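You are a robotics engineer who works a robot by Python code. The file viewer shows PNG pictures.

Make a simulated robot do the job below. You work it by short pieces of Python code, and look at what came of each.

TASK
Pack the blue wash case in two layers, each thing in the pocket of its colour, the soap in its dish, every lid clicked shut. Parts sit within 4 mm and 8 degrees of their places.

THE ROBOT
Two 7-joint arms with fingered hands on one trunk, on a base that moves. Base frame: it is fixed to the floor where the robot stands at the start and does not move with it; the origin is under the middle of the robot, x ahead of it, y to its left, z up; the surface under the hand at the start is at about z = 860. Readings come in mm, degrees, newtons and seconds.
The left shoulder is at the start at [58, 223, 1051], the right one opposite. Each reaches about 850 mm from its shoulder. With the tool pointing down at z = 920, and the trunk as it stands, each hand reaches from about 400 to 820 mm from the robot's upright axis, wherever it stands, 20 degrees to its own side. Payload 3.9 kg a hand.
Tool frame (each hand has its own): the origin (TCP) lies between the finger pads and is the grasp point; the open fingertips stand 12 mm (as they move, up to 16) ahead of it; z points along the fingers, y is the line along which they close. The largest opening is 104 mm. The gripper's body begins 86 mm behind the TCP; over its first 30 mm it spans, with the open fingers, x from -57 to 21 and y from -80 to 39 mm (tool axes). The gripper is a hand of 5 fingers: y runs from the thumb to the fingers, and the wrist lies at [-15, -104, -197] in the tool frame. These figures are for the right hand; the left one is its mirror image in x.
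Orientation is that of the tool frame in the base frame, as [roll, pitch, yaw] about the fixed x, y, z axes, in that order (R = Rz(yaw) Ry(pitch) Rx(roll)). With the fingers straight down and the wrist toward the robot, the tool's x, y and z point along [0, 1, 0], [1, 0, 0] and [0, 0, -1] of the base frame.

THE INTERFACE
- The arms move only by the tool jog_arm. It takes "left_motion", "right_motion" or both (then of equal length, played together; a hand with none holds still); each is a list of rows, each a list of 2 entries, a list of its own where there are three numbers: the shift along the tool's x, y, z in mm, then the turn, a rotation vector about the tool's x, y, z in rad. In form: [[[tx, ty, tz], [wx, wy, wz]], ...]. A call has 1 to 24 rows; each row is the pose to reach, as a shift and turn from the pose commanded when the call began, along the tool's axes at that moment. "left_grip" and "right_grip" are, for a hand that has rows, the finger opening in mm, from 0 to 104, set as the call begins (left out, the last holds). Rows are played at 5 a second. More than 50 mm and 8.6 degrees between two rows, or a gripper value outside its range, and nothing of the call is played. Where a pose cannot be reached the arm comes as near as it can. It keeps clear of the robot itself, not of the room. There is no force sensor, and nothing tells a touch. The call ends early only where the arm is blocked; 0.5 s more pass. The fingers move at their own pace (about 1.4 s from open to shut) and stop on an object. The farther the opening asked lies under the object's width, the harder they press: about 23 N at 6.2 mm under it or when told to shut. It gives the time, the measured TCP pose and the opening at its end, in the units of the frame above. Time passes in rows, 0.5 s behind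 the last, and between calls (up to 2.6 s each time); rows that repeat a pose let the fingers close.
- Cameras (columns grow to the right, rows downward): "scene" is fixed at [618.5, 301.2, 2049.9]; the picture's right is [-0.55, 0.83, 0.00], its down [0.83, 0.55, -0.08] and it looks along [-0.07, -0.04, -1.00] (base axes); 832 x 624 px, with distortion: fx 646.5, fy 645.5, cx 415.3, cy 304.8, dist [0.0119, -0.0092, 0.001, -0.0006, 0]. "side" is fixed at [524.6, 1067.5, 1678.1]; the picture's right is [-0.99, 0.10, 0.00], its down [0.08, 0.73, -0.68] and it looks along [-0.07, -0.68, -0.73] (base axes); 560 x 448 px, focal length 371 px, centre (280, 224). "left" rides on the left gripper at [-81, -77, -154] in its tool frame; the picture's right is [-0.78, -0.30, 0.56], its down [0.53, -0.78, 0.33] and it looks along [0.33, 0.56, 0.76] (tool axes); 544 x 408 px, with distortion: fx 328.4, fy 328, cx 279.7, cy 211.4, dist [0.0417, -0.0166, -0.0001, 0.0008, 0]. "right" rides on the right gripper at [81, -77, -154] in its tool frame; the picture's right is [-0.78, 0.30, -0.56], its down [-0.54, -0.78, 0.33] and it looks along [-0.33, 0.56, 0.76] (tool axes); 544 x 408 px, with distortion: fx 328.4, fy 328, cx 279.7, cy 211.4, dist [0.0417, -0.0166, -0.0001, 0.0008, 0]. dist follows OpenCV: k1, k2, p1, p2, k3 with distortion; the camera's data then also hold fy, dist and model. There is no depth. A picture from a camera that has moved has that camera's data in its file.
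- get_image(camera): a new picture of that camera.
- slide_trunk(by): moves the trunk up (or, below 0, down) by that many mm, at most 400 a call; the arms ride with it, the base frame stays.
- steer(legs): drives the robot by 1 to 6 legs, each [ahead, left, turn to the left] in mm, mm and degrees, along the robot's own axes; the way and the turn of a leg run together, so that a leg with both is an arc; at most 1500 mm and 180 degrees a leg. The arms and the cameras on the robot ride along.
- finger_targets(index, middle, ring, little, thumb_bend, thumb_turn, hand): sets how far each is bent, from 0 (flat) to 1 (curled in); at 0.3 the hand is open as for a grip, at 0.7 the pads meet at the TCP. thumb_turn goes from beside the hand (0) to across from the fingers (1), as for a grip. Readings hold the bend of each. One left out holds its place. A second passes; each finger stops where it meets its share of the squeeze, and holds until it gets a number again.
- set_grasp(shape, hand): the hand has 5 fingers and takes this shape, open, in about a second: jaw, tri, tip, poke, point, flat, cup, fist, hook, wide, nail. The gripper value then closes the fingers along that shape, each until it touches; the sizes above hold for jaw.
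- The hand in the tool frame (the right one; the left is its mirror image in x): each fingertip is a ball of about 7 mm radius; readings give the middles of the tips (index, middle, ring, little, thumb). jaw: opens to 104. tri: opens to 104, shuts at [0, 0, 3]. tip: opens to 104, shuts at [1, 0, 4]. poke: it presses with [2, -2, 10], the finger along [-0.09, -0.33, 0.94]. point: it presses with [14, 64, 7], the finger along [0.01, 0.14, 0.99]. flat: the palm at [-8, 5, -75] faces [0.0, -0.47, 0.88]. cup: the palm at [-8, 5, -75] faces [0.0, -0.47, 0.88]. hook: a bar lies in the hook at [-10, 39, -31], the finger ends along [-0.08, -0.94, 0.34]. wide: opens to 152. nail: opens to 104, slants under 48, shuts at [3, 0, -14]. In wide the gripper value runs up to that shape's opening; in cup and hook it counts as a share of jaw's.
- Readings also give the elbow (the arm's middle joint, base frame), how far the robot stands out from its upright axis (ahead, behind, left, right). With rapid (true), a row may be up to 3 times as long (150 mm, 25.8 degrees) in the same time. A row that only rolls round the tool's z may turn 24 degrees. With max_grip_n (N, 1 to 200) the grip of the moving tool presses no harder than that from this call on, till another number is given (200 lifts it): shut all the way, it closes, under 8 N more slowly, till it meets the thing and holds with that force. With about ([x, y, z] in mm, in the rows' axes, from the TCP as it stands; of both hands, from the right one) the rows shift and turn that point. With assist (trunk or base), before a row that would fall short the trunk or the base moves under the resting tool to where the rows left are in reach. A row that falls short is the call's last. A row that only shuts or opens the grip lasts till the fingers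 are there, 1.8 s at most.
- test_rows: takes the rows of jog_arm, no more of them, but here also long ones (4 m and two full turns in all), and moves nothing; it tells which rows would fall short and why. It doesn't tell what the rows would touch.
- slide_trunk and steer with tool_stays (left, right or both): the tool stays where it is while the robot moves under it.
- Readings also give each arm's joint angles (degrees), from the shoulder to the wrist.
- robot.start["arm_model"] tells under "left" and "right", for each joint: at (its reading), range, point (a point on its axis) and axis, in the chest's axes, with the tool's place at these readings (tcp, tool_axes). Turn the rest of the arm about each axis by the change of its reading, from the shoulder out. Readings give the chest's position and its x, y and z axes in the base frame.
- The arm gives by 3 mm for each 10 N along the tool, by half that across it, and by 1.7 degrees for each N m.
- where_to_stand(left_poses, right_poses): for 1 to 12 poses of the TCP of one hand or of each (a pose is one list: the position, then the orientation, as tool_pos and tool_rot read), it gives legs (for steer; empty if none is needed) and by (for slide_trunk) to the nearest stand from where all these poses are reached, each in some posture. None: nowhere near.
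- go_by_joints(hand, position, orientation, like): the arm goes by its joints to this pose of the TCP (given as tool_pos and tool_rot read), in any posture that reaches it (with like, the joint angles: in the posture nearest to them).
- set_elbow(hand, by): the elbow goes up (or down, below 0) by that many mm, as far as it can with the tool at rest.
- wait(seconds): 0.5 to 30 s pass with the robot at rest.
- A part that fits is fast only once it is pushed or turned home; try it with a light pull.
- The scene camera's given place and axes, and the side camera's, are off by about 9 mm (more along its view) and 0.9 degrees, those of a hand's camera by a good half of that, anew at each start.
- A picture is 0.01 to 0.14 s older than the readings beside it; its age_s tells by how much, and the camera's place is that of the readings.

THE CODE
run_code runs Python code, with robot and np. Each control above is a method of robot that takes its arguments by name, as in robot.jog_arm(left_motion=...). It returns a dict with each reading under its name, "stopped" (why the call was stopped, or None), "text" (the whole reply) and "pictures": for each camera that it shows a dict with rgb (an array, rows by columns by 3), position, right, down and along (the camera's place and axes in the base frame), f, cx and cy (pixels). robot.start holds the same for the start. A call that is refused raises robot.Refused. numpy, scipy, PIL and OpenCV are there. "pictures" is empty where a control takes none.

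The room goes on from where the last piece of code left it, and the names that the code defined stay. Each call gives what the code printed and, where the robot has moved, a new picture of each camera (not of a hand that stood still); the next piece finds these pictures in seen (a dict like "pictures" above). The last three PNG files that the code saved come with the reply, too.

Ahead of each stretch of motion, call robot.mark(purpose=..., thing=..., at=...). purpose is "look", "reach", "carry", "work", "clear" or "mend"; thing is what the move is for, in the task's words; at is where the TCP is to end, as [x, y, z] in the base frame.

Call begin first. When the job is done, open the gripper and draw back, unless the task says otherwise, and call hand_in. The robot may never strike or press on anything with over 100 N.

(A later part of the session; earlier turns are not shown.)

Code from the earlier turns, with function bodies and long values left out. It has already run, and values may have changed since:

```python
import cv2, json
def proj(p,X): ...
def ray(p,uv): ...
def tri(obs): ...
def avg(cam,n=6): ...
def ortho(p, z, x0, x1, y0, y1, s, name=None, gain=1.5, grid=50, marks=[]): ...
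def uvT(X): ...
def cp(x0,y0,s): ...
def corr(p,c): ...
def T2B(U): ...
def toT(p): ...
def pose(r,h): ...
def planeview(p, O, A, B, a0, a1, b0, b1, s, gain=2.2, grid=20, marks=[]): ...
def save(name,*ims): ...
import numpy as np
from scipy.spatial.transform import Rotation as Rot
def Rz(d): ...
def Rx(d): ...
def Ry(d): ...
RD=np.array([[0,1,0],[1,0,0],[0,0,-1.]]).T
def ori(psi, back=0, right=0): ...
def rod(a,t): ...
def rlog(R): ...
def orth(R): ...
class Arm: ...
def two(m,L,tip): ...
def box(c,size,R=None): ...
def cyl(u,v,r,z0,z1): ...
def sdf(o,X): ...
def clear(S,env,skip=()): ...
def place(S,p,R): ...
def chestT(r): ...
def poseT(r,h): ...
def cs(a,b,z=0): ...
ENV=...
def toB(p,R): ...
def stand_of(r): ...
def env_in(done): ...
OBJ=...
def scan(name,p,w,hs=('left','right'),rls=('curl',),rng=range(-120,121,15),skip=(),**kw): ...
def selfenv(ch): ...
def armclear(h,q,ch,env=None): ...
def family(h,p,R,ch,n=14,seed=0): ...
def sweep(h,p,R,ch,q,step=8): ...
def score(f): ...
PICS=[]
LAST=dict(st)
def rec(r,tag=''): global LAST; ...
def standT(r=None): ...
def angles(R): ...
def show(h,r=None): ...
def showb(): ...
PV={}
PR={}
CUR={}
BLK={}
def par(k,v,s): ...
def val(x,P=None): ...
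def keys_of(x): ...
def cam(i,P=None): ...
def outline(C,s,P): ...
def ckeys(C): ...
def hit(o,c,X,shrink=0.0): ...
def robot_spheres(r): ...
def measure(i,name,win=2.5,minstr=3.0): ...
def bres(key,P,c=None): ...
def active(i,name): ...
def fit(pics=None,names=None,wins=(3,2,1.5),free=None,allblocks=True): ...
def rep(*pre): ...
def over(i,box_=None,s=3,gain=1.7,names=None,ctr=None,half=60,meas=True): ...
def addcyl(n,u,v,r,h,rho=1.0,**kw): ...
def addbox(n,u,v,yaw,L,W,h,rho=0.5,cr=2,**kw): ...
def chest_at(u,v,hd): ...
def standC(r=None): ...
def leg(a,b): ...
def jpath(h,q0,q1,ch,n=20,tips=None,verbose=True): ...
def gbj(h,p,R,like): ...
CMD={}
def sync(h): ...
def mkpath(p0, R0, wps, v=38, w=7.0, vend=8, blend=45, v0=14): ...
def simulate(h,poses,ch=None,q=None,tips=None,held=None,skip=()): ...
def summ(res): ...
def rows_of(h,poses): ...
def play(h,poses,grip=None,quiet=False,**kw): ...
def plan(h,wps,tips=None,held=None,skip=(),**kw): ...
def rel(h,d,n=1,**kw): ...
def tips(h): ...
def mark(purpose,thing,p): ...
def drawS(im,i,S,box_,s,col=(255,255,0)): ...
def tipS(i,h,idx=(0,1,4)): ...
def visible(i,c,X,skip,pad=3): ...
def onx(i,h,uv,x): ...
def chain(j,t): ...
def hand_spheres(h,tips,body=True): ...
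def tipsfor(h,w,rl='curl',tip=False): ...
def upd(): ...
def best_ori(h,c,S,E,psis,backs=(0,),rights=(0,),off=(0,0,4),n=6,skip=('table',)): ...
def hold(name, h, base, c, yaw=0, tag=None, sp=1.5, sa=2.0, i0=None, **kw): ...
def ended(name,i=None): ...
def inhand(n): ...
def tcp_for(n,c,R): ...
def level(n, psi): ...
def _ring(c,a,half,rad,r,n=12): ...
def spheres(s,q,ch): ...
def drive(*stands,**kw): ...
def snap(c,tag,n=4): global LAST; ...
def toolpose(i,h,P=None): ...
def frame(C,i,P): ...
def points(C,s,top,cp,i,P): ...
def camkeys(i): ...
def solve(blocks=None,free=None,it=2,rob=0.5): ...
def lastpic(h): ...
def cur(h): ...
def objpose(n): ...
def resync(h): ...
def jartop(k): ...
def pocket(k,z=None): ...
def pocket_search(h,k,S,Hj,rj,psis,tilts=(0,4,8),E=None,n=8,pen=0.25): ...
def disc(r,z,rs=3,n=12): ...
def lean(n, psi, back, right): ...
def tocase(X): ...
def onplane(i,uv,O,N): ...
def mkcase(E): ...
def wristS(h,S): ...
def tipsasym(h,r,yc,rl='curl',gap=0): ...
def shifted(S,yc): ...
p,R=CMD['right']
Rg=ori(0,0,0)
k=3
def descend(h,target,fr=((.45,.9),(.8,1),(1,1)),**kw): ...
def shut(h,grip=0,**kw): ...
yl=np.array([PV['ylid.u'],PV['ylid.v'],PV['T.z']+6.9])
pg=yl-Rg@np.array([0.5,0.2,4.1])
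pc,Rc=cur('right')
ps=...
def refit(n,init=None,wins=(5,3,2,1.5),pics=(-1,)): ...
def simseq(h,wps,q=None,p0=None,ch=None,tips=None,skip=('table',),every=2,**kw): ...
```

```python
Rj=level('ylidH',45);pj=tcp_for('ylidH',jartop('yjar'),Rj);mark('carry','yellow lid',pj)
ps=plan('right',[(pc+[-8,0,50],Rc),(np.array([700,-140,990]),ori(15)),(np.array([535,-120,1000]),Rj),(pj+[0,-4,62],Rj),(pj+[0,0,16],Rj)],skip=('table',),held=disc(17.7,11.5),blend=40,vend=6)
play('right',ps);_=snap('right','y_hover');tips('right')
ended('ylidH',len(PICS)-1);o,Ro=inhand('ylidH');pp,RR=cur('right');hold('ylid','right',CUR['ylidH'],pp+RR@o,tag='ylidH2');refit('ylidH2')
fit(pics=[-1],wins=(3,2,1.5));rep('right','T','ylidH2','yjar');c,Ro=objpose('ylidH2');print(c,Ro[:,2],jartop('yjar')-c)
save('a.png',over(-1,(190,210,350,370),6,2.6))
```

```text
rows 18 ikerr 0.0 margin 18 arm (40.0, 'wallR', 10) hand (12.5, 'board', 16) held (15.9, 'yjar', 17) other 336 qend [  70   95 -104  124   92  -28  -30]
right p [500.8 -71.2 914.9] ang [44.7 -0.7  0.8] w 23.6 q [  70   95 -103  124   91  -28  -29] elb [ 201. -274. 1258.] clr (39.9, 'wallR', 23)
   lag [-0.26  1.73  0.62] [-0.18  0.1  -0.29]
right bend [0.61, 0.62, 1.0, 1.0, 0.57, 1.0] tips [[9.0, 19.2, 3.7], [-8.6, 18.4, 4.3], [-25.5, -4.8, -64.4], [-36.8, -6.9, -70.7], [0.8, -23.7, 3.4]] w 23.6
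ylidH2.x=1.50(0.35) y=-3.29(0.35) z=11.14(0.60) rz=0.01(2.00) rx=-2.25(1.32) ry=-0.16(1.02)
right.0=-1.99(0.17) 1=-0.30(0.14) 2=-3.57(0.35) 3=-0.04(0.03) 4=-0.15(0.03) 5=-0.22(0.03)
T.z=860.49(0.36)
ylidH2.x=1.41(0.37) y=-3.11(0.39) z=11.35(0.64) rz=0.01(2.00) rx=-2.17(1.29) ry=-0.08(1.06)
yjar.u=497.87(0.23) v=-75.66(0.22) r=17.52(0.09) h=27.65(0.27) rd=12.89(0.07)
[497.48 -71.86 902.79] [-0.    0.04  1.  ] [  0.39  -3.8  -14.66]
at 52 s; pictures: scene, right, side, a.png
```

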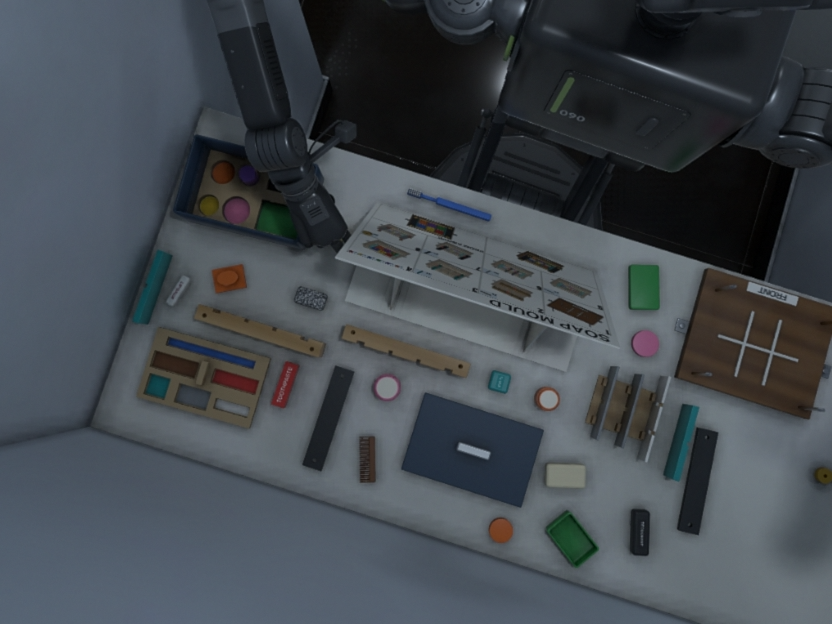

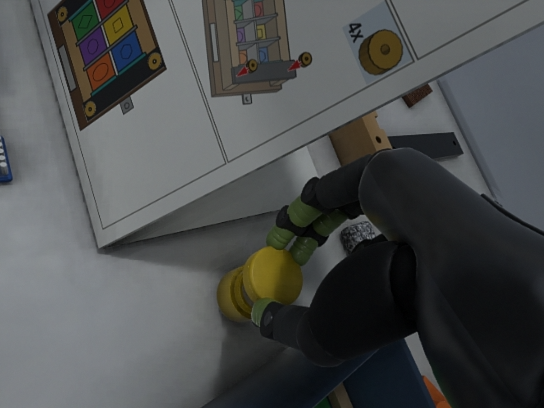

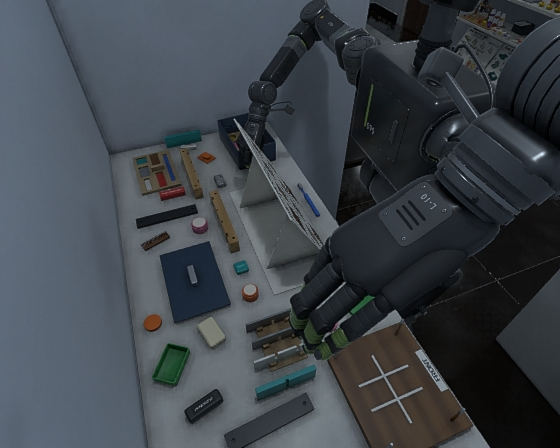

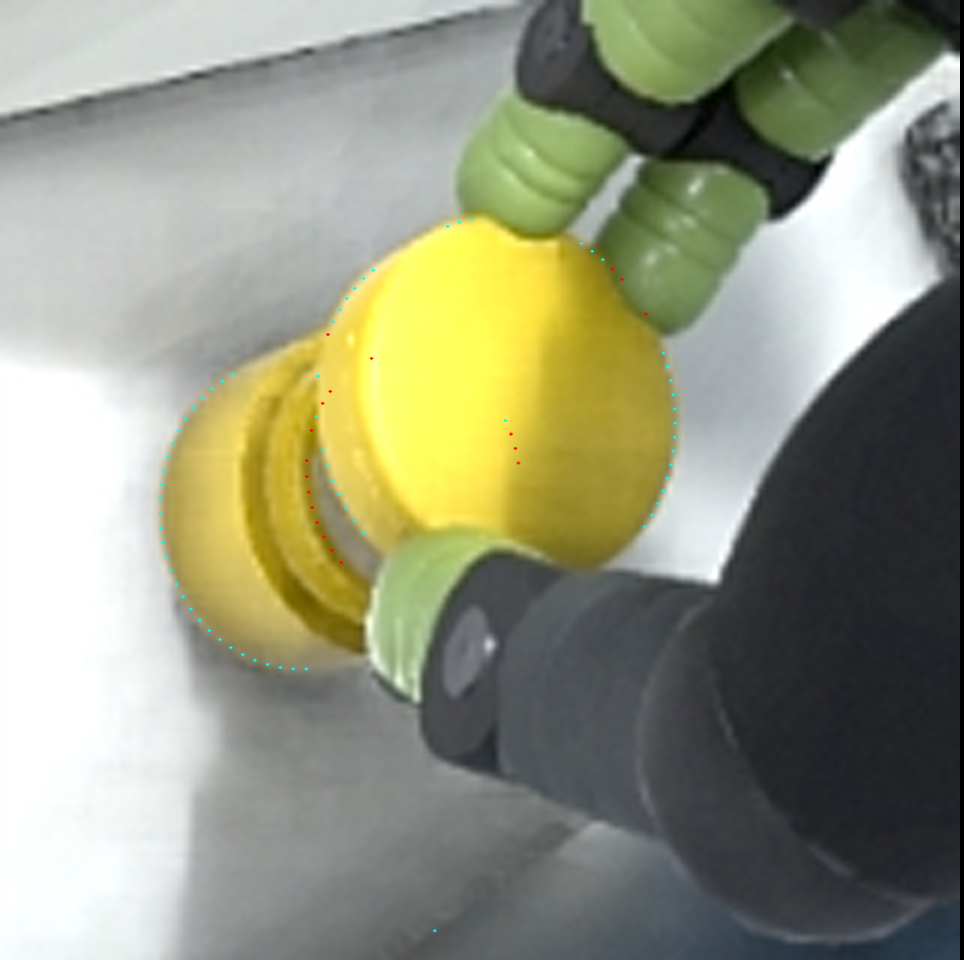

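```python
i=len(PICS)-1;ended('yjar_d',i);BLK.pop((i,'yjar_d'),None);CUR['yjar']['pol']=(0.5,0.5,-1);fit(pics=[-1],wins=(1.5,))
def align(h,n,target,R=None,fr=((.35,.8),(.75,1),(1,1)),**kw):
    # move so that the held thing's bottom centre comes to target, tool turned to R
    pc,Rc=cur(h);R=Rc if R is None else R;d=tcp_for(n,target,R)-pc;rv=Rot.from_matrix(R@Rc.T).as_rotvec();p,R0=CMD[h];print('d',d.round(2),np.degrees(rv).round(2))
    return play(h,[(p+d*[g,g,f],Rot.from_rotvec(rv*g).as_matrix()@R0) for f,g in fr],**kw)
align('right','ylidH2',jartop('yjar')+[0,0,2],ori(45,-0.2,1.8))
_=snap('right','y_low');fit(pics=[-1],wins=(2,1.5));rep('ylidH2','yjar');c,Ro=objpose('ylidH2');print(c,Ro[:,2],jartop('yjar')-c)
save('a.png',over(-1,(210,220,340,350),7,2.4))
```

```text
d [  0.38  -4.05 -13.67] [0.97 0.37 0.3 ]
right p [501.3 -75.7 900.3] ang [45.  -0.3  1.5] w 23.5 q [  68   94 -104  121   95  -26  -34] elb [ 210. -274. 1258.] clr (39.4, 'wallR', 23)
   lag [-0.17  1.27 -0.31] [-0.37 -0.05 -0.3 ]
ylidH2.x=1.48(0.34) y=-3.44(0.34) z=10.95(0.57) rz=0.10(2.00) rx=-2.47(1.05) ry=-0.03(0.86)
yjar.u=497.91(0.22) v=-75.70(0.19) r=17.42(0.08) h=26.14(0.35) rd=13.25(0.08)
[497.43 -76.26 888.44] [0.   0.03 1.  ] [ 0.48  0.56 -1.83]
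at 53 s; pictures: scene, right, side, a.png
```

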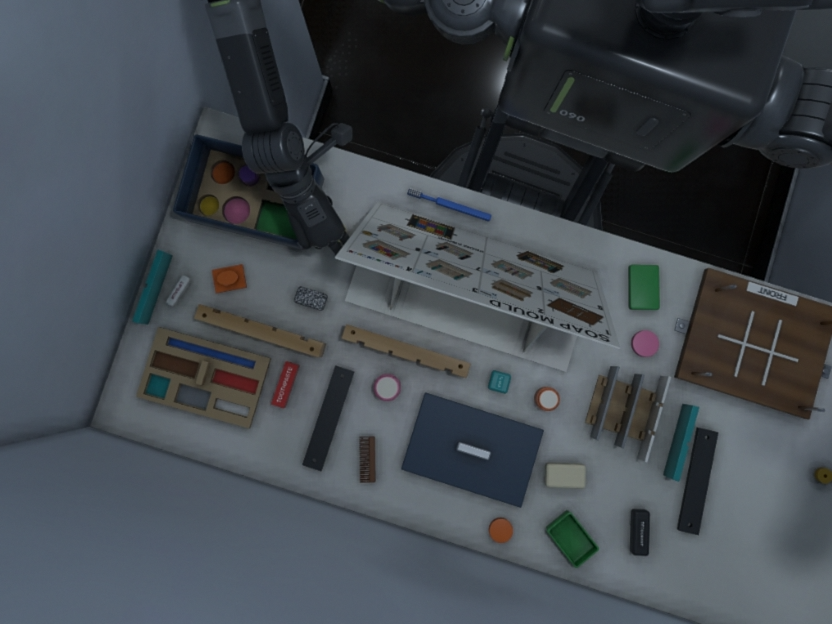

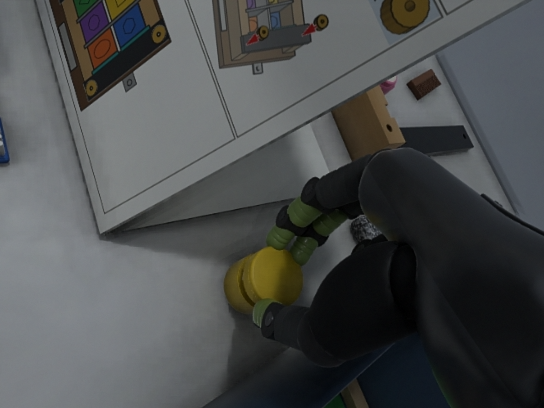

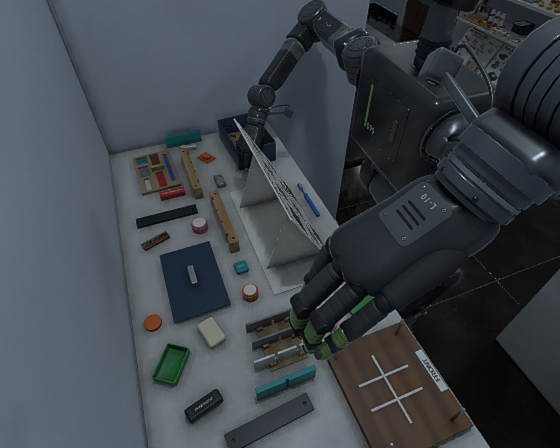

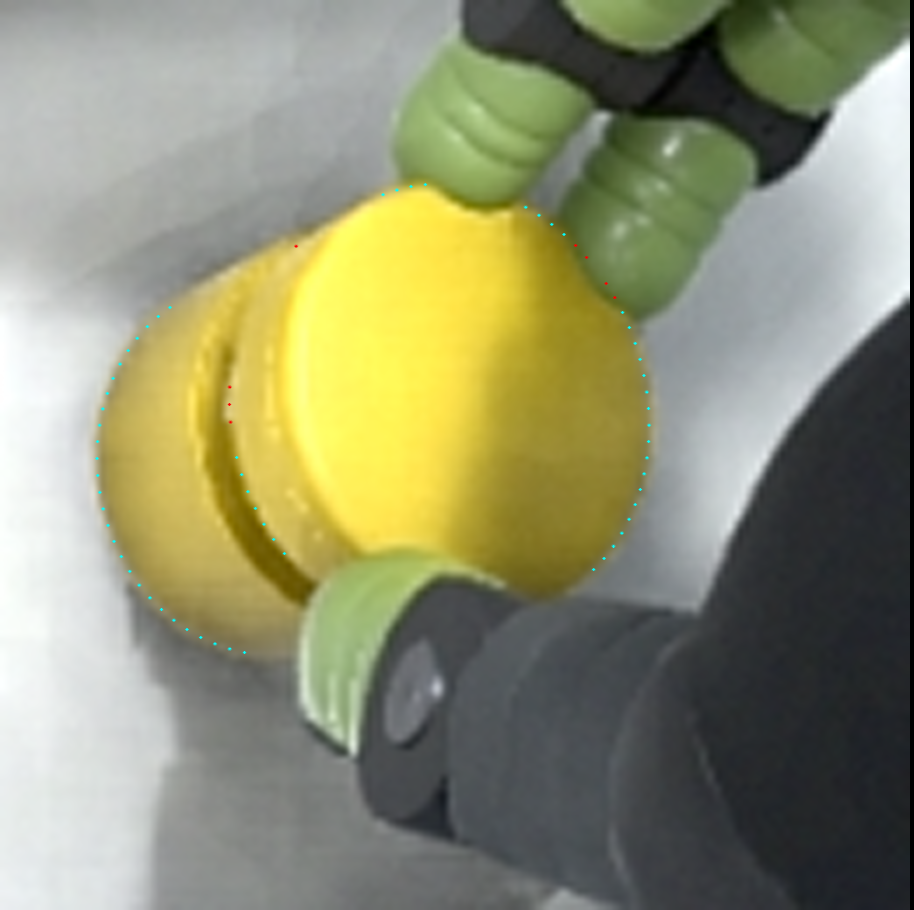

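```python
mark('work','yellow lid',cur('right')[0]-[0,0,9])
ended('ylidH2');ended('yjar');z0=cur('right')[0].copy();p,R=CMD['right'];R=Rx(0.8)@R
play('right',[(p+[0.45,0.45,-z],R) for z in(2,4.5,7.5,10.5,13.5,16)]);_=snap('right','y_press');tips('right')
fit(pics=[-1],wins=(2,1.5));print(cur('right')[0]-z0)
save('a.png',over(-1,(220,230,330,340),7,2.4,names=[]))
```

```text
right p [502.4 -75.1 890.2] ang [45.   0.4  2.2] w 24.5 q [  67   92 -105  119   98  -24  -37] elb [ 220. -278. 1254.] clr (40.3, 'wallR', 23)
   lag [0.5  1.44 5.59] [-0.18 -0.05 -0.32]
right bend [0.62, 0.63, 1.0, 1.0, 0.57, 1.0] tips [[9.3, 17.7, 4.3], [-8.7, 17.0, 2.9], [-25.5, -4.8, -64.4], [-36.8, -6.9, -70.7], [-1.4, -25.2, 3.3]] w 24.5
[  1.44   1.75 -10.17]
at 55 s; pictures: scene, right, side, a.png
```

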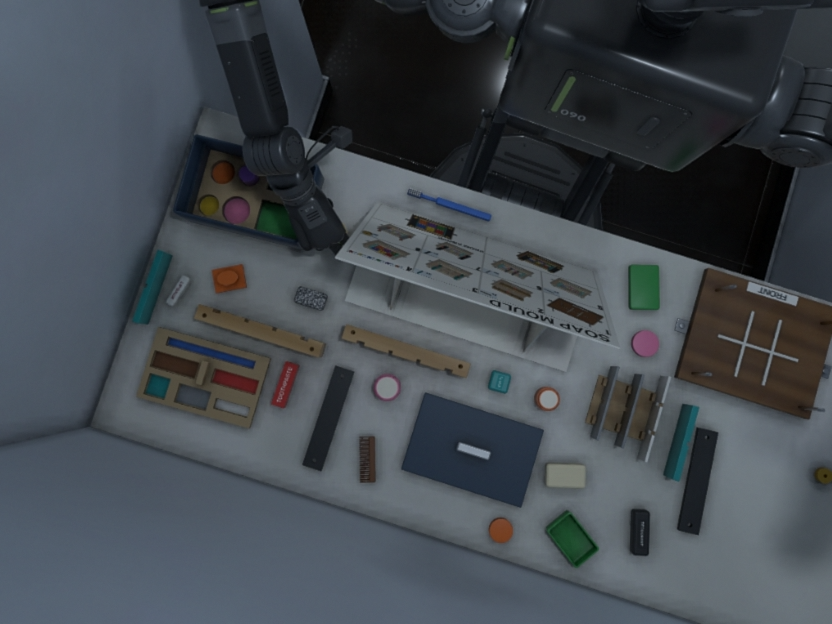

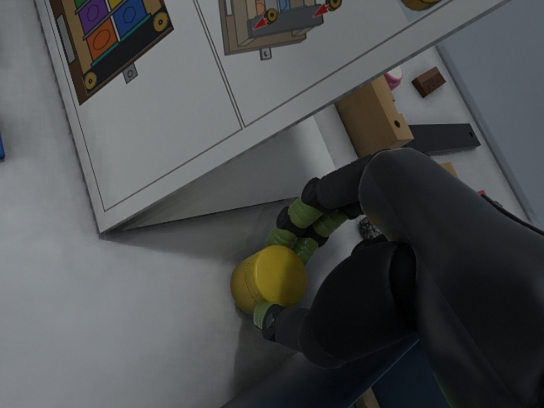

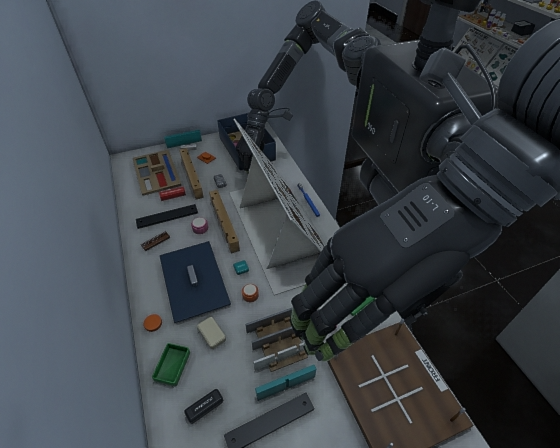

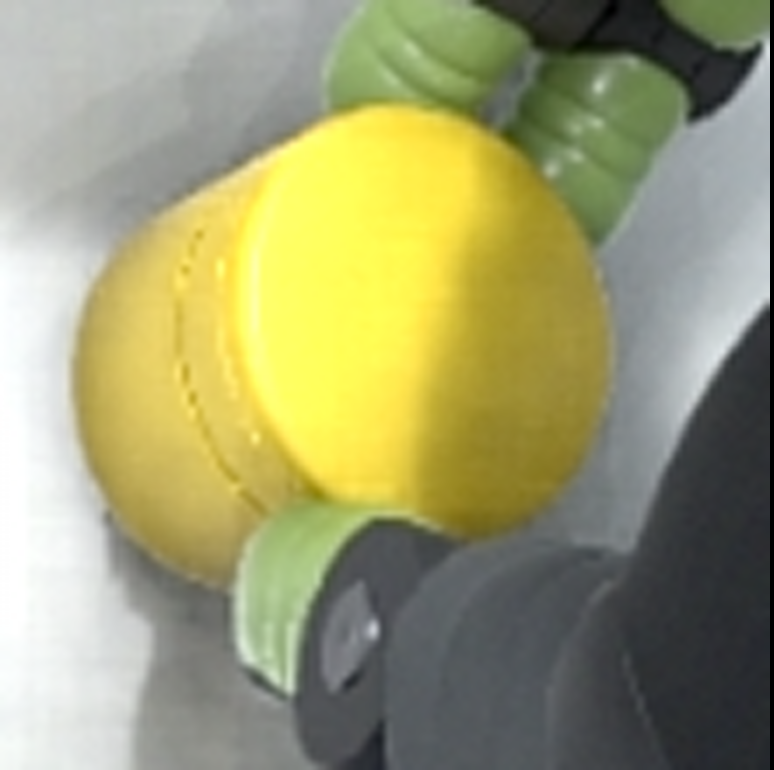

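```python
pc,Rc=cur('right');mark('reach','yellow jar',pc-Rc[:,1]*16+[0,0,2.5])
rel('right',[0,0,5.5],quiet=True)
r=rec(robot.finger_targets(index=.44,middle=.44,ring=0.,little=0.,thumb_bend=.54,hand='right'),'ft');tips('right')
p,R=CMD['right'];d=-Rc[:,1]*15.5;d[2]=2.5
play('right',[(p+d*f,R) for f in(.5,1)]);tips('right');_=snap('right','y_regrip');_=snap('side','y_regrip')
par('yC.h',31.5,0.7);CUR['yC']=dict(u=par('yC.u',498,2),v=par('yC.v',-75.5,2),r='ylid.r',z0='T.z',z1=('T.z','yC.h'),rho=1.0,own=('yjar',),pol=(0.5,0.5,-1),t=(len(PICS)-2,len(PICS)-1))
fit(pics=[-2],wins=(3,2,1.5));rep('yC');pc,Rc=cur('right');print('jar in tool',Rc.T@(np.array([PV['yC.u'],PV['yC.v'],PV['T.z']+PV['yC.h']])-pc))
r=PICS[-2]['read'];S=place(hand_spheres('right',r['right_fingertips']),pc,Rc);bx=(200,130,420,370)
save('a.png',drawS(over(-2,bx,4,2.6),-2,S[np.r_[0:36:1]],bx,4))
```

```text
right bend [0.44, 0.44, 0.86, 0.88, 0.52, 1.0] tips [[5.5, 39.8, 3.7], [-9.7, 41.8, 4.0], [-26.3, -2.1, -41.3], [-35.8, -5.2, -49.9], [-3.1, -28.0, 3.4]] w 54.5
right p [491.4 -85.3 892.9] ang [45.1  0.4  2.1] w 54.0 q [  67   95 -105  120  102  -25  -42] elb [ 203. -276. 1258.] clr (40.7, 'wallR', 23)
   lag [0.52 2.22 0.29] [-0.25 -0.12 -0.22]
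right bend [0.44, 0.44, 0.73, 0.76, 0.51, 1.0] tips [[5.5, 39.8, 3.7], [-11.2, 40.6, 3.8], [-27.0, 17.1, -22.1], [-38.4, 8.6, -31.8], [-3.1, -28.0, 3.4]] w 54.0
yC.h=32.02(0.25) u=499.37(0.26) v=-73.14(0.20)
jar in tool [ 1.97 14.44  0.13]
at 57 s; pictures: scene, right, side, a.png
```

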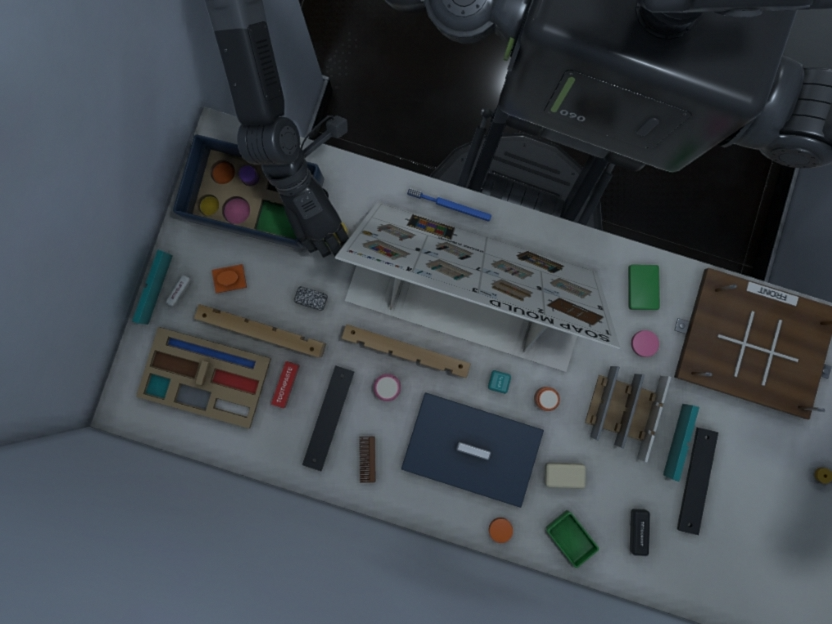

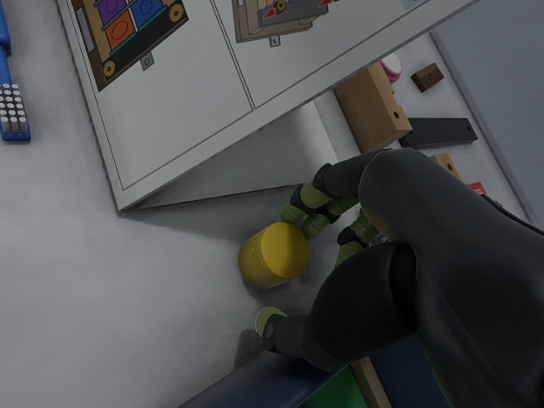

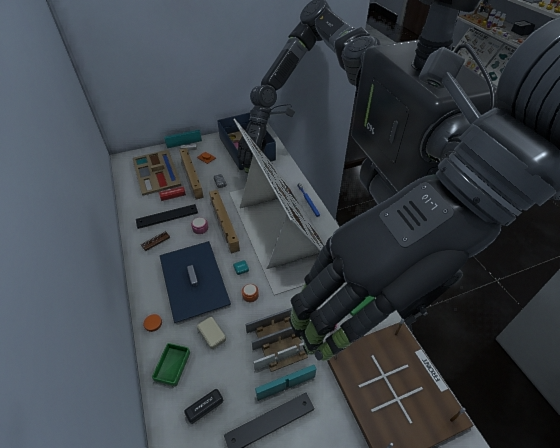

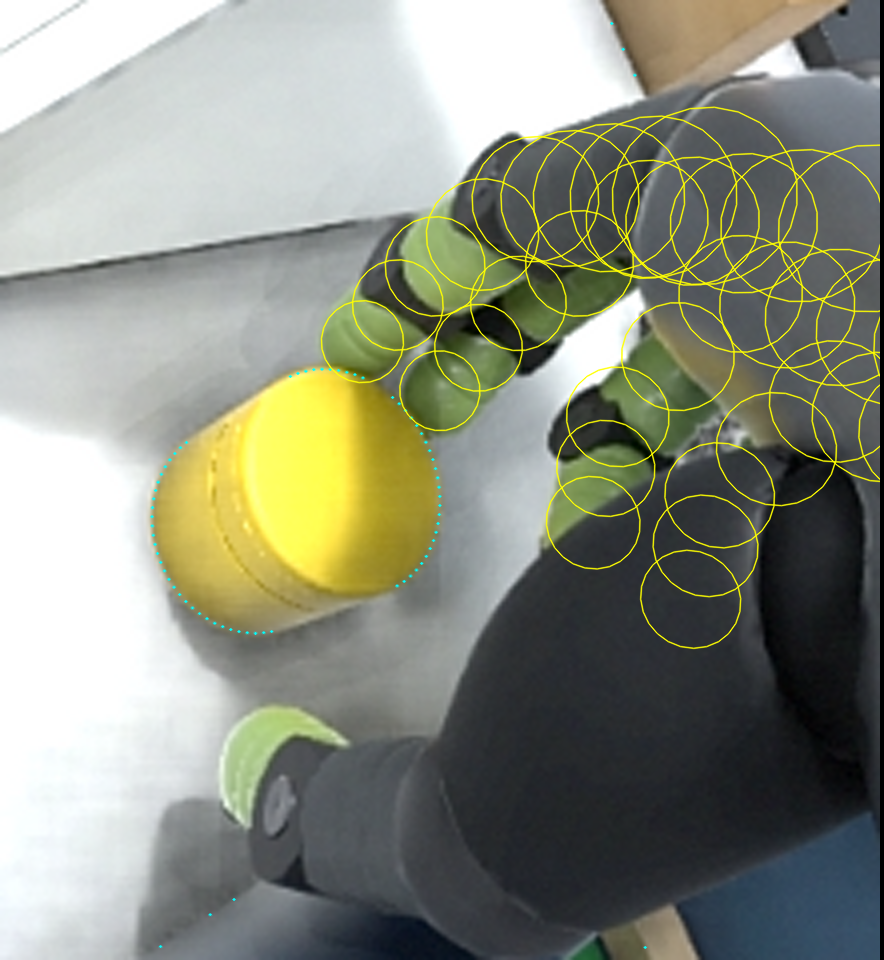

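```python
p,R=CMD['right'];d=Rc@np.array([4.4,2.0,1.3])
play('right',[(p+d*f,R) for f in(.6,1)],quiet=True);tips('right')
r=rec(robot.finger_targets(index=.68,middle=.68,ring=0.,little=0.,thumb_bend=.78,hand='right'),'ft');tips('right')
_=snap('right','y_regrip2');save('a.png',over(-1,bx,3.5,2.6))
```

```text
right bend [0.44, 0.44, 0.42, 0.54, 0.52, 1.0] tips [[5.5, 39.8, 3.7], [-11.2, 40.6, 3.8], [-28.5, 47.0, -13.6], [-42.5, 35.7, -24.7], [-2.2, -29.4, 2.3]] w 55.0
right bend [0.45, 0.46, 0.23, 0.29, 0.77, 1.0] tips [[8.3, 36.9, 7.1], [-12.7, 36.0, 7.4], [-31.6, 71.0, -11.2], [-47.9, 58.6, -27.1], [2.6, -3.7, 1.8]] w 26.5
at 60 s; pictures: scene, right, side, a.png
```

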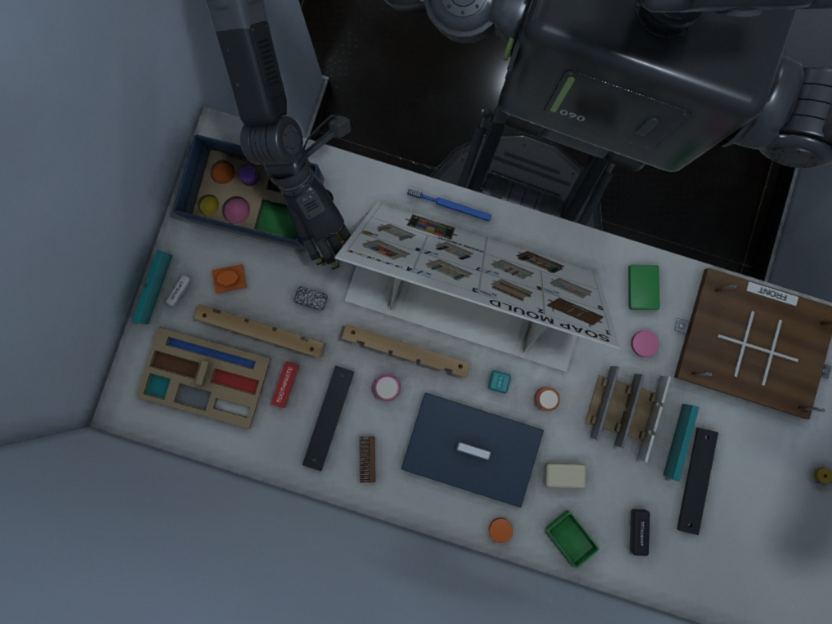

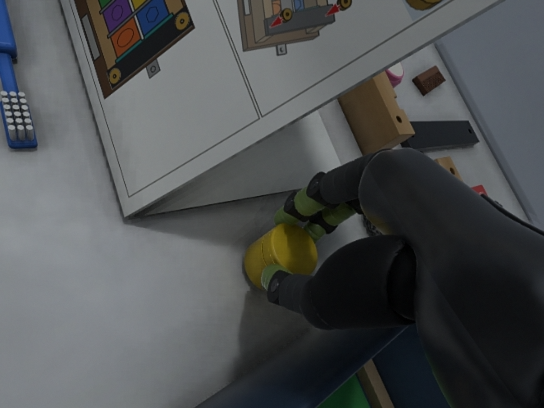

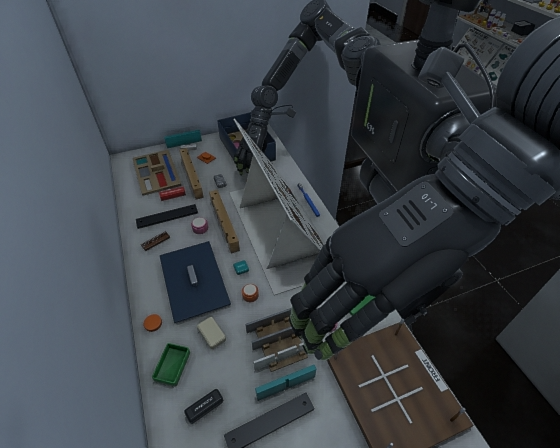

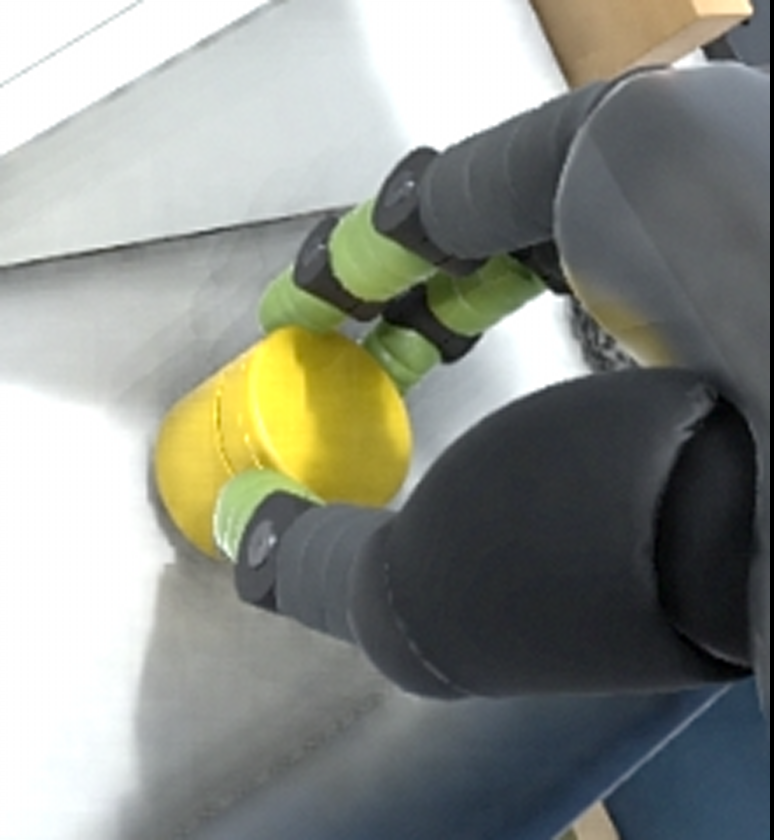

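```python
OBJ.pop('yjar');PICS[-1]['env']={**ENV,**OBJ};PR['yC.h']=(32.0,0.1)
fit(pics=[-1],wins=(2,1.5));pc,Rc=cur('right')
hold('yC','right',CUR['yC'],[PV['yC.u'],PV['yC.v'],PV['T.z']],yaw=45,sp=3,sa=8,tag='yCH',pad=0.5)
CUR['yCH_t']={**CUR['yCH'],'mode':'topnear','lw':1,'sig':0.6};CUR['yCH_t'].pop('pol')
refit('yCH',dict(ry=8),wins=(6,4,3,2,1.5));c,Ro=objpose('yCH');print(c,Ro[:,2],Rc.T@Ro[:,2])
CUR.pop('yCH_t')
def outl(im,i,n,box_,s,z=None):
    C_=CUR[n];c=cam(i);s_=np.linspace(0,2*np.pi,80) if 'r' in C_ else np.linspace(0.001,3.999,80)
    for top in(True,False):
        X,_,_=points({**C_,'rho':0},s_,np.full(80,top),c['position'],i%len(PICS),PV);q=proj(c,X);cv2.polylines(im,[np.round(((q-box_[:2]+.5)*s-.5)*16).astype(np.int32)],True,(255,0,255),1,cv2.LINE_AA,4)
    return im
bx=(225,195,345,315);save('a.png',over(-1,bx,6,2.4),drawS(outl(over(-1,bx,6,2.4,names=[]),-1,'yCH',np.array(bx),6),-1,tipS(-1,'right'),bx,6))
```

```text
yCH.x=-4.02(0.60) y=13.87(0.82) z=31.38(0.85) rz=-8.71(3.08) rx=-1.51(2.07) ry=6.47(2.87)
[501.19 -72.72 860.65] [0.08 0.09 0.99] [ 0.04  0.12 -0.99]
at 60 s; pictures: a.png
```

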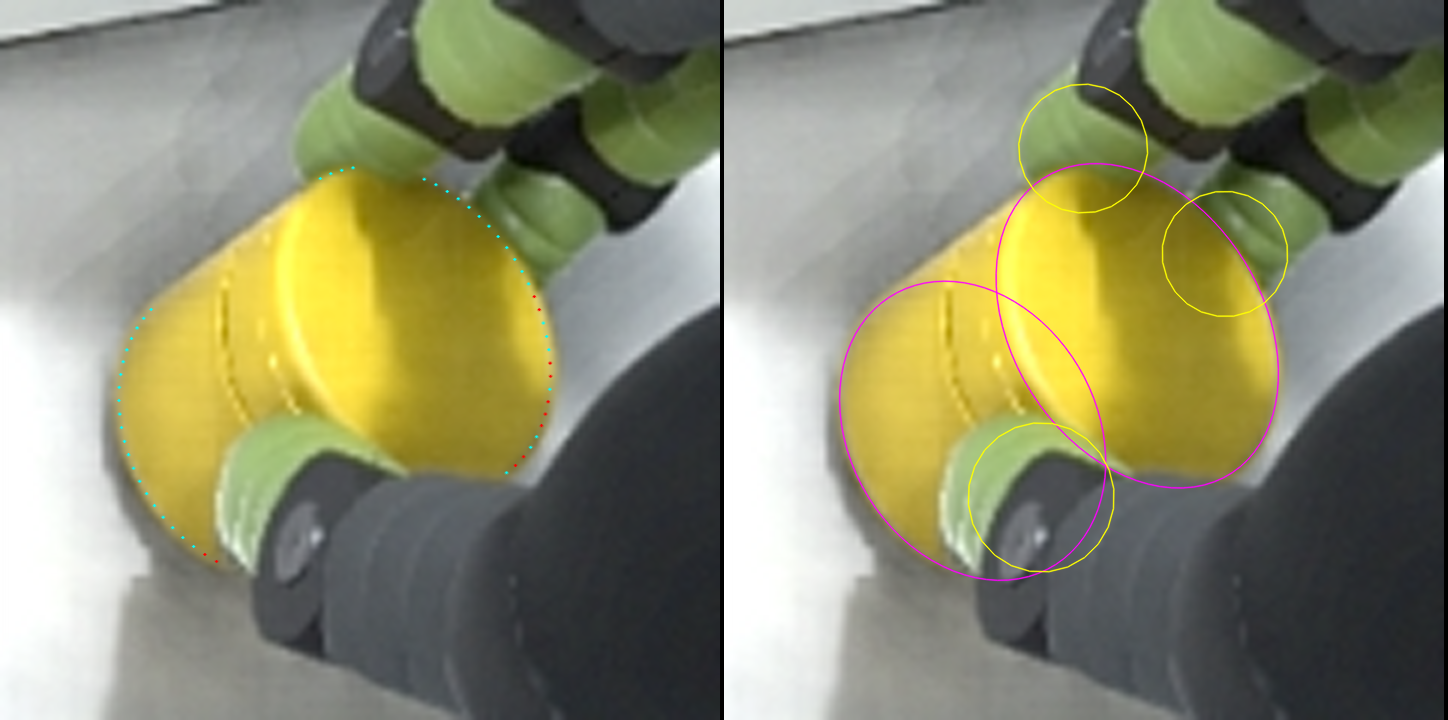

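```python
resync('right');p,R=CMD['right'];mark('carry','yellow jar',pocket('y')+[-12,0,32])
T_=np.array(LAST['right_fingertips']);T_[2:4]=tipsfor('right',30,'flat')[2:4]
hy=disc(17.7,32);hy[:,:2]+=[-4,14]
ps=plan('right',[(p+[0,0,30],R),(p+[-2,-8,92],ori(35,0,2)),(np.array([480,-190,1000]),ori(15,5,0))],tips=T_,held=hy,skip=('table',),blend=25,vend=10,v0=6)
play('right',ps);tips('right');_=snap('right','y_air');ended('yCH',len(PICS)-1)
o,Ro=inhand('yCH');pp,RR=poseT(LAST,'right');CUR['yCH2']=dict(CUR['yCH']);CUR['yCH2']['t']=(len(PICS)-1,1e9)
CUR['yCH2']['fr']=('tool','right',RD.T@Rz(0))+tuple(par(f'yCH2.{k}',x,2) for k,x in zip('xyz',o))+(0,par('yCH2.rx',-1.5,6),par('yCH2.ry',6.5,6))
def inhand(n):
    F=CUR[n]['fr'];return np.array([val(k) for k in F[3:6]]),F[2]@Rz(val(F[6]))@Rx(val(F[7]))@Ry(val(F[8]))
refit('yCH2',wins=(5,3,2,1.5));print(inhand('yCH2')[1][:,2])
save('a.png',over(-1,bx,6,2.4),drawS(outl(over(-1,bx,6,2.4,names=[]),-1,'yCH2',np.array(bx),6),-1,tipS(-1,'right'),bx,6))
```

```text
rows 9 ikerr 0.0 margin 14 arm (40.3, 'wallR', 0) hand (16.2, 'case_left', 0) held (16.7, 'case_left', 4) other 336 qend [ 74 118 -96 125  98 -29 -20]
right p [ 480.  -191.7  999.3] ang [15.   4.9  0. ] w 26.2 q [  80  118 -100  124   97  -31  -20] elb [  82. -239. 1285.] clr (75.9, 'wallR', 23)
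   lag [ 0.04 -1.75 -0.7 ] [-0.03  0.1   0.  ]
right bend [0.45, 0.45, 0.22, 0.28, 0.78, 1.0] tips [[8.3, 36.9, 7.1], [-12.7, 36.0, 7.4], [-31.1, 70.6, -11.7], [-48.4, 59.8, -28.5], [2.6, -3.6, 2.1]] w 26.2
yCH2.x=-2.41(0.23) y=13.30(0.39) z=29.77(0.58) rx=-0.34(1.34) ry=6.59(2.23)
[ 0.01  0.11 -0.99]
at 62 s; pictures: scene, right, side, a.png
```

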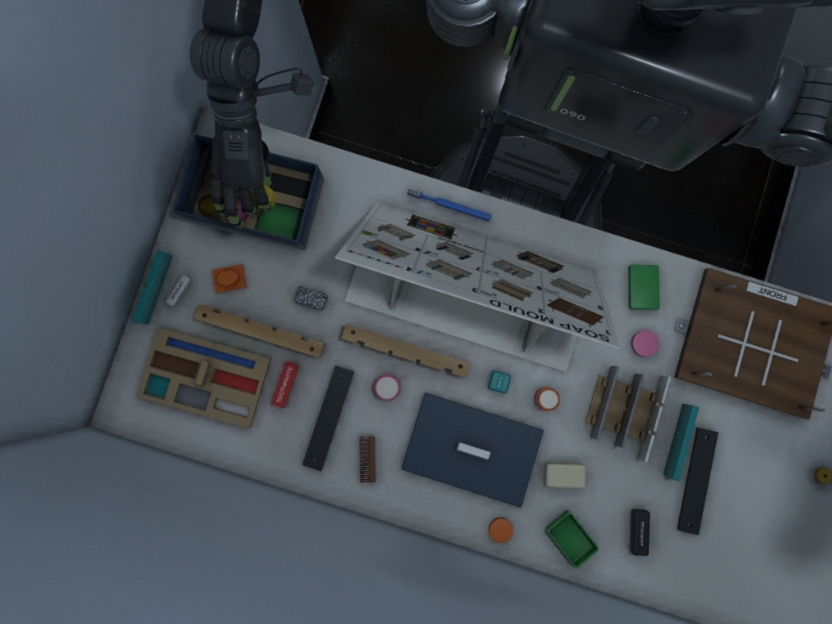

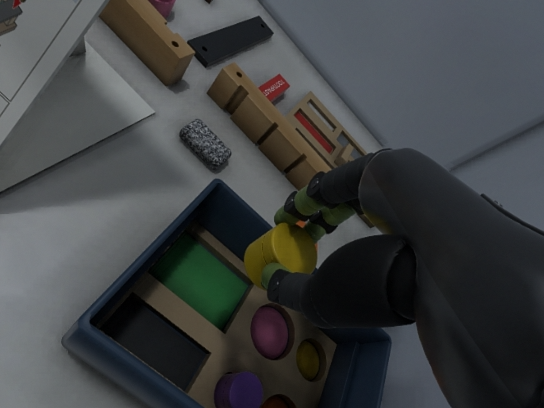

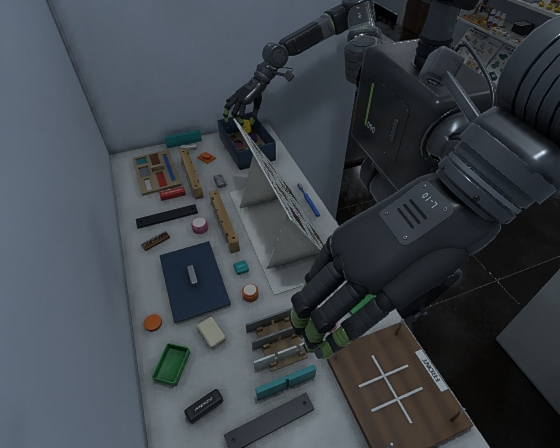

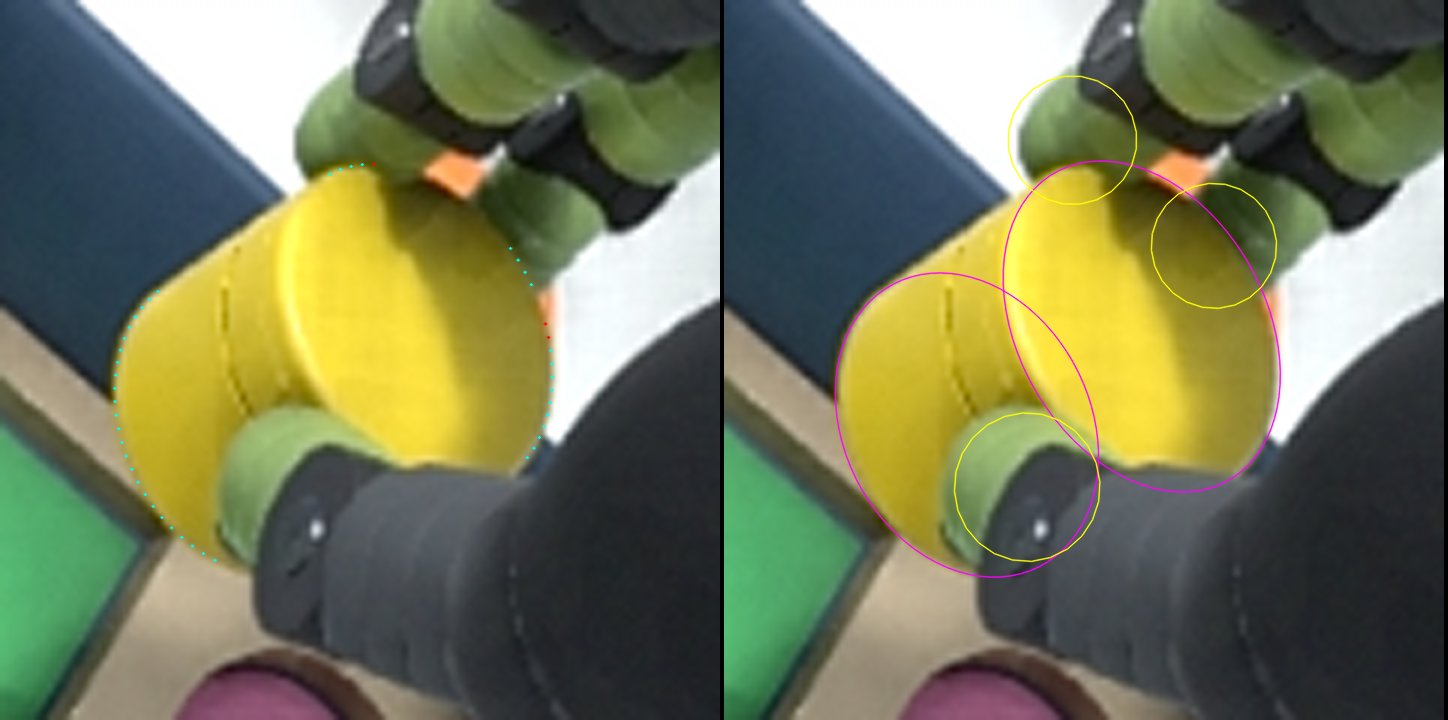

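```python
fit(pics=[-1],wins=(2,1.5));upd()
def pocket_search2(h,n,target,S,rj,psis,tilts,E=None,azs=range(0,360,20),nout=3):
    E=E or{**ENV,**OBJ};res=[]
    for tilt in tilts:
        out=[]
        for ps in psis:
            for az in(azs if tilt else[0]):
                b,rt=tilt*np.cos(np.radians(az)),tilt*np.sin(np.radians(az));R=lean(n,ps,b,rt);ax=R@inhand(n)[1][:,2]
                c=target+[0,0,rj*np.sin(np.radians(tilt))+5]-5*ax
                out.append((clear(place(S,tcp_for(n,c,R),R),E,('table',)),ps,round(float(b),1),round(float(rt),1)))
        out.sort(key=lambda o:-o[0][0]);print(tilt,out[:nout])
T0=np.array(LAST['right_fingertips']);T0[4,1]-=2;T0[:2,1]+=1.5
for nm,T_ in(('now',T0),('flat',np.vstack([T0[:2],tipsfor('right',30,'flat')[2:4],T0[4:]]))):
    print(nm);pocket_search2('right','yCH2',pocket('y'),wristS('right',hand_spheres('right',T_)),17.6,range(-60,41,10),(0,4,8,12,16))
_=snap('side','y_air');_=snap('scene','y_air');pc,Rc=cur('right');S=place(hand_spheres('right',LAST['right_fingertips']),pc,Rc)
bx=(195,150,295,240);bx2=(210,85,280,150)
save('a.png',drawS(over(-1,bx,8,3,names=[]),-1,S[:36],bx,8),drawS(over(-2,bx2,10,3,names=[]),-2,S[np.r_[0:9,18:27,36:46]],bx2,10))
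```

```text
now
0 [((-1.9, 'case_ledgeR', 16), -20, 0.0, 0.0), ((-2.4, 'case_far', 23), -10, 0.0, 0.0), ((-4.0, 'case_far', 13), 0, 0.0, 0.0)]
4 [((0.6, 'case_right', 24), -10, 3.1, 2.6), ((0.1, 'case_ledgeR', 16), -10, 2.0, 3.5), ((-0.0, 'case_ledgeR', 16), -20, 3.1, -2.6)]
8 [((-0.1, 'case_ledgeR', 16), -20, 8.0, 0.0), ((-0.4, 'case_ledgeR', 16), -10, 6.1, 5.1), ((-0.6, 'case_ledgeR', 16), -30, 6.1, -5.1)]
12 [((1.3, 'case_right', 25), -20, 12.0, 0.0), ((1.1, 'case_ledgeR', 17), -30, 11.3, -4.1), ((0.6, 'case_right', 24), -10, 11.3, 4.1)]
16 [((1.4, 'case_right', 25), -10, 15.0, 5.5), ((1.0, 'case_far', 25), 10, 8.0, -13.9), ((0.8, 'case_far', 6), -50, 12.3, -10.3)]
flat
0 [((-1.8, 'case_far', 13), -10, 0.0, 0.0), ((-1.9, 'case_ledgeR', 16), -20, 0.0, 0.0), ((-4.0, 'case_far', 13), 0, 0.0, 0.0)]
4 [((1.6, 'case_far', 15), -10, 4.0, 0.0), ((1.4, 'case_ledgeR', 16), -10, 3.8, 1.4), ((1.2, 'case_far', 15), -10, 3.8, -1.4)]
8 [((3.6, 'case_far', 15), -10, 7.5, -2.7), ((2.7, 'case_ledgeR', 16), -10, 8.0, 0.0), ((2.3, 'case_far', 15), -10, 6.1, -5.1)]
12 [((5.3, 'case_ledgeR', 17), -10, 11.3, -4.1), ((5.3, 'case_far', 15), 0, 12.0, 0.0), ((4.5, 'case_far', 15), 0, 11.3, -4.1)]
16 [((5.6, 'case_insert', 45), 0, 16.0, 0.0), ((5.5, 'case_insert', 45), -10, 15.0, -5.5), ((5.5, 'case_insert', 45), 0, 15.0, -5.5)]
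at 62 s; pictures: a.png
```

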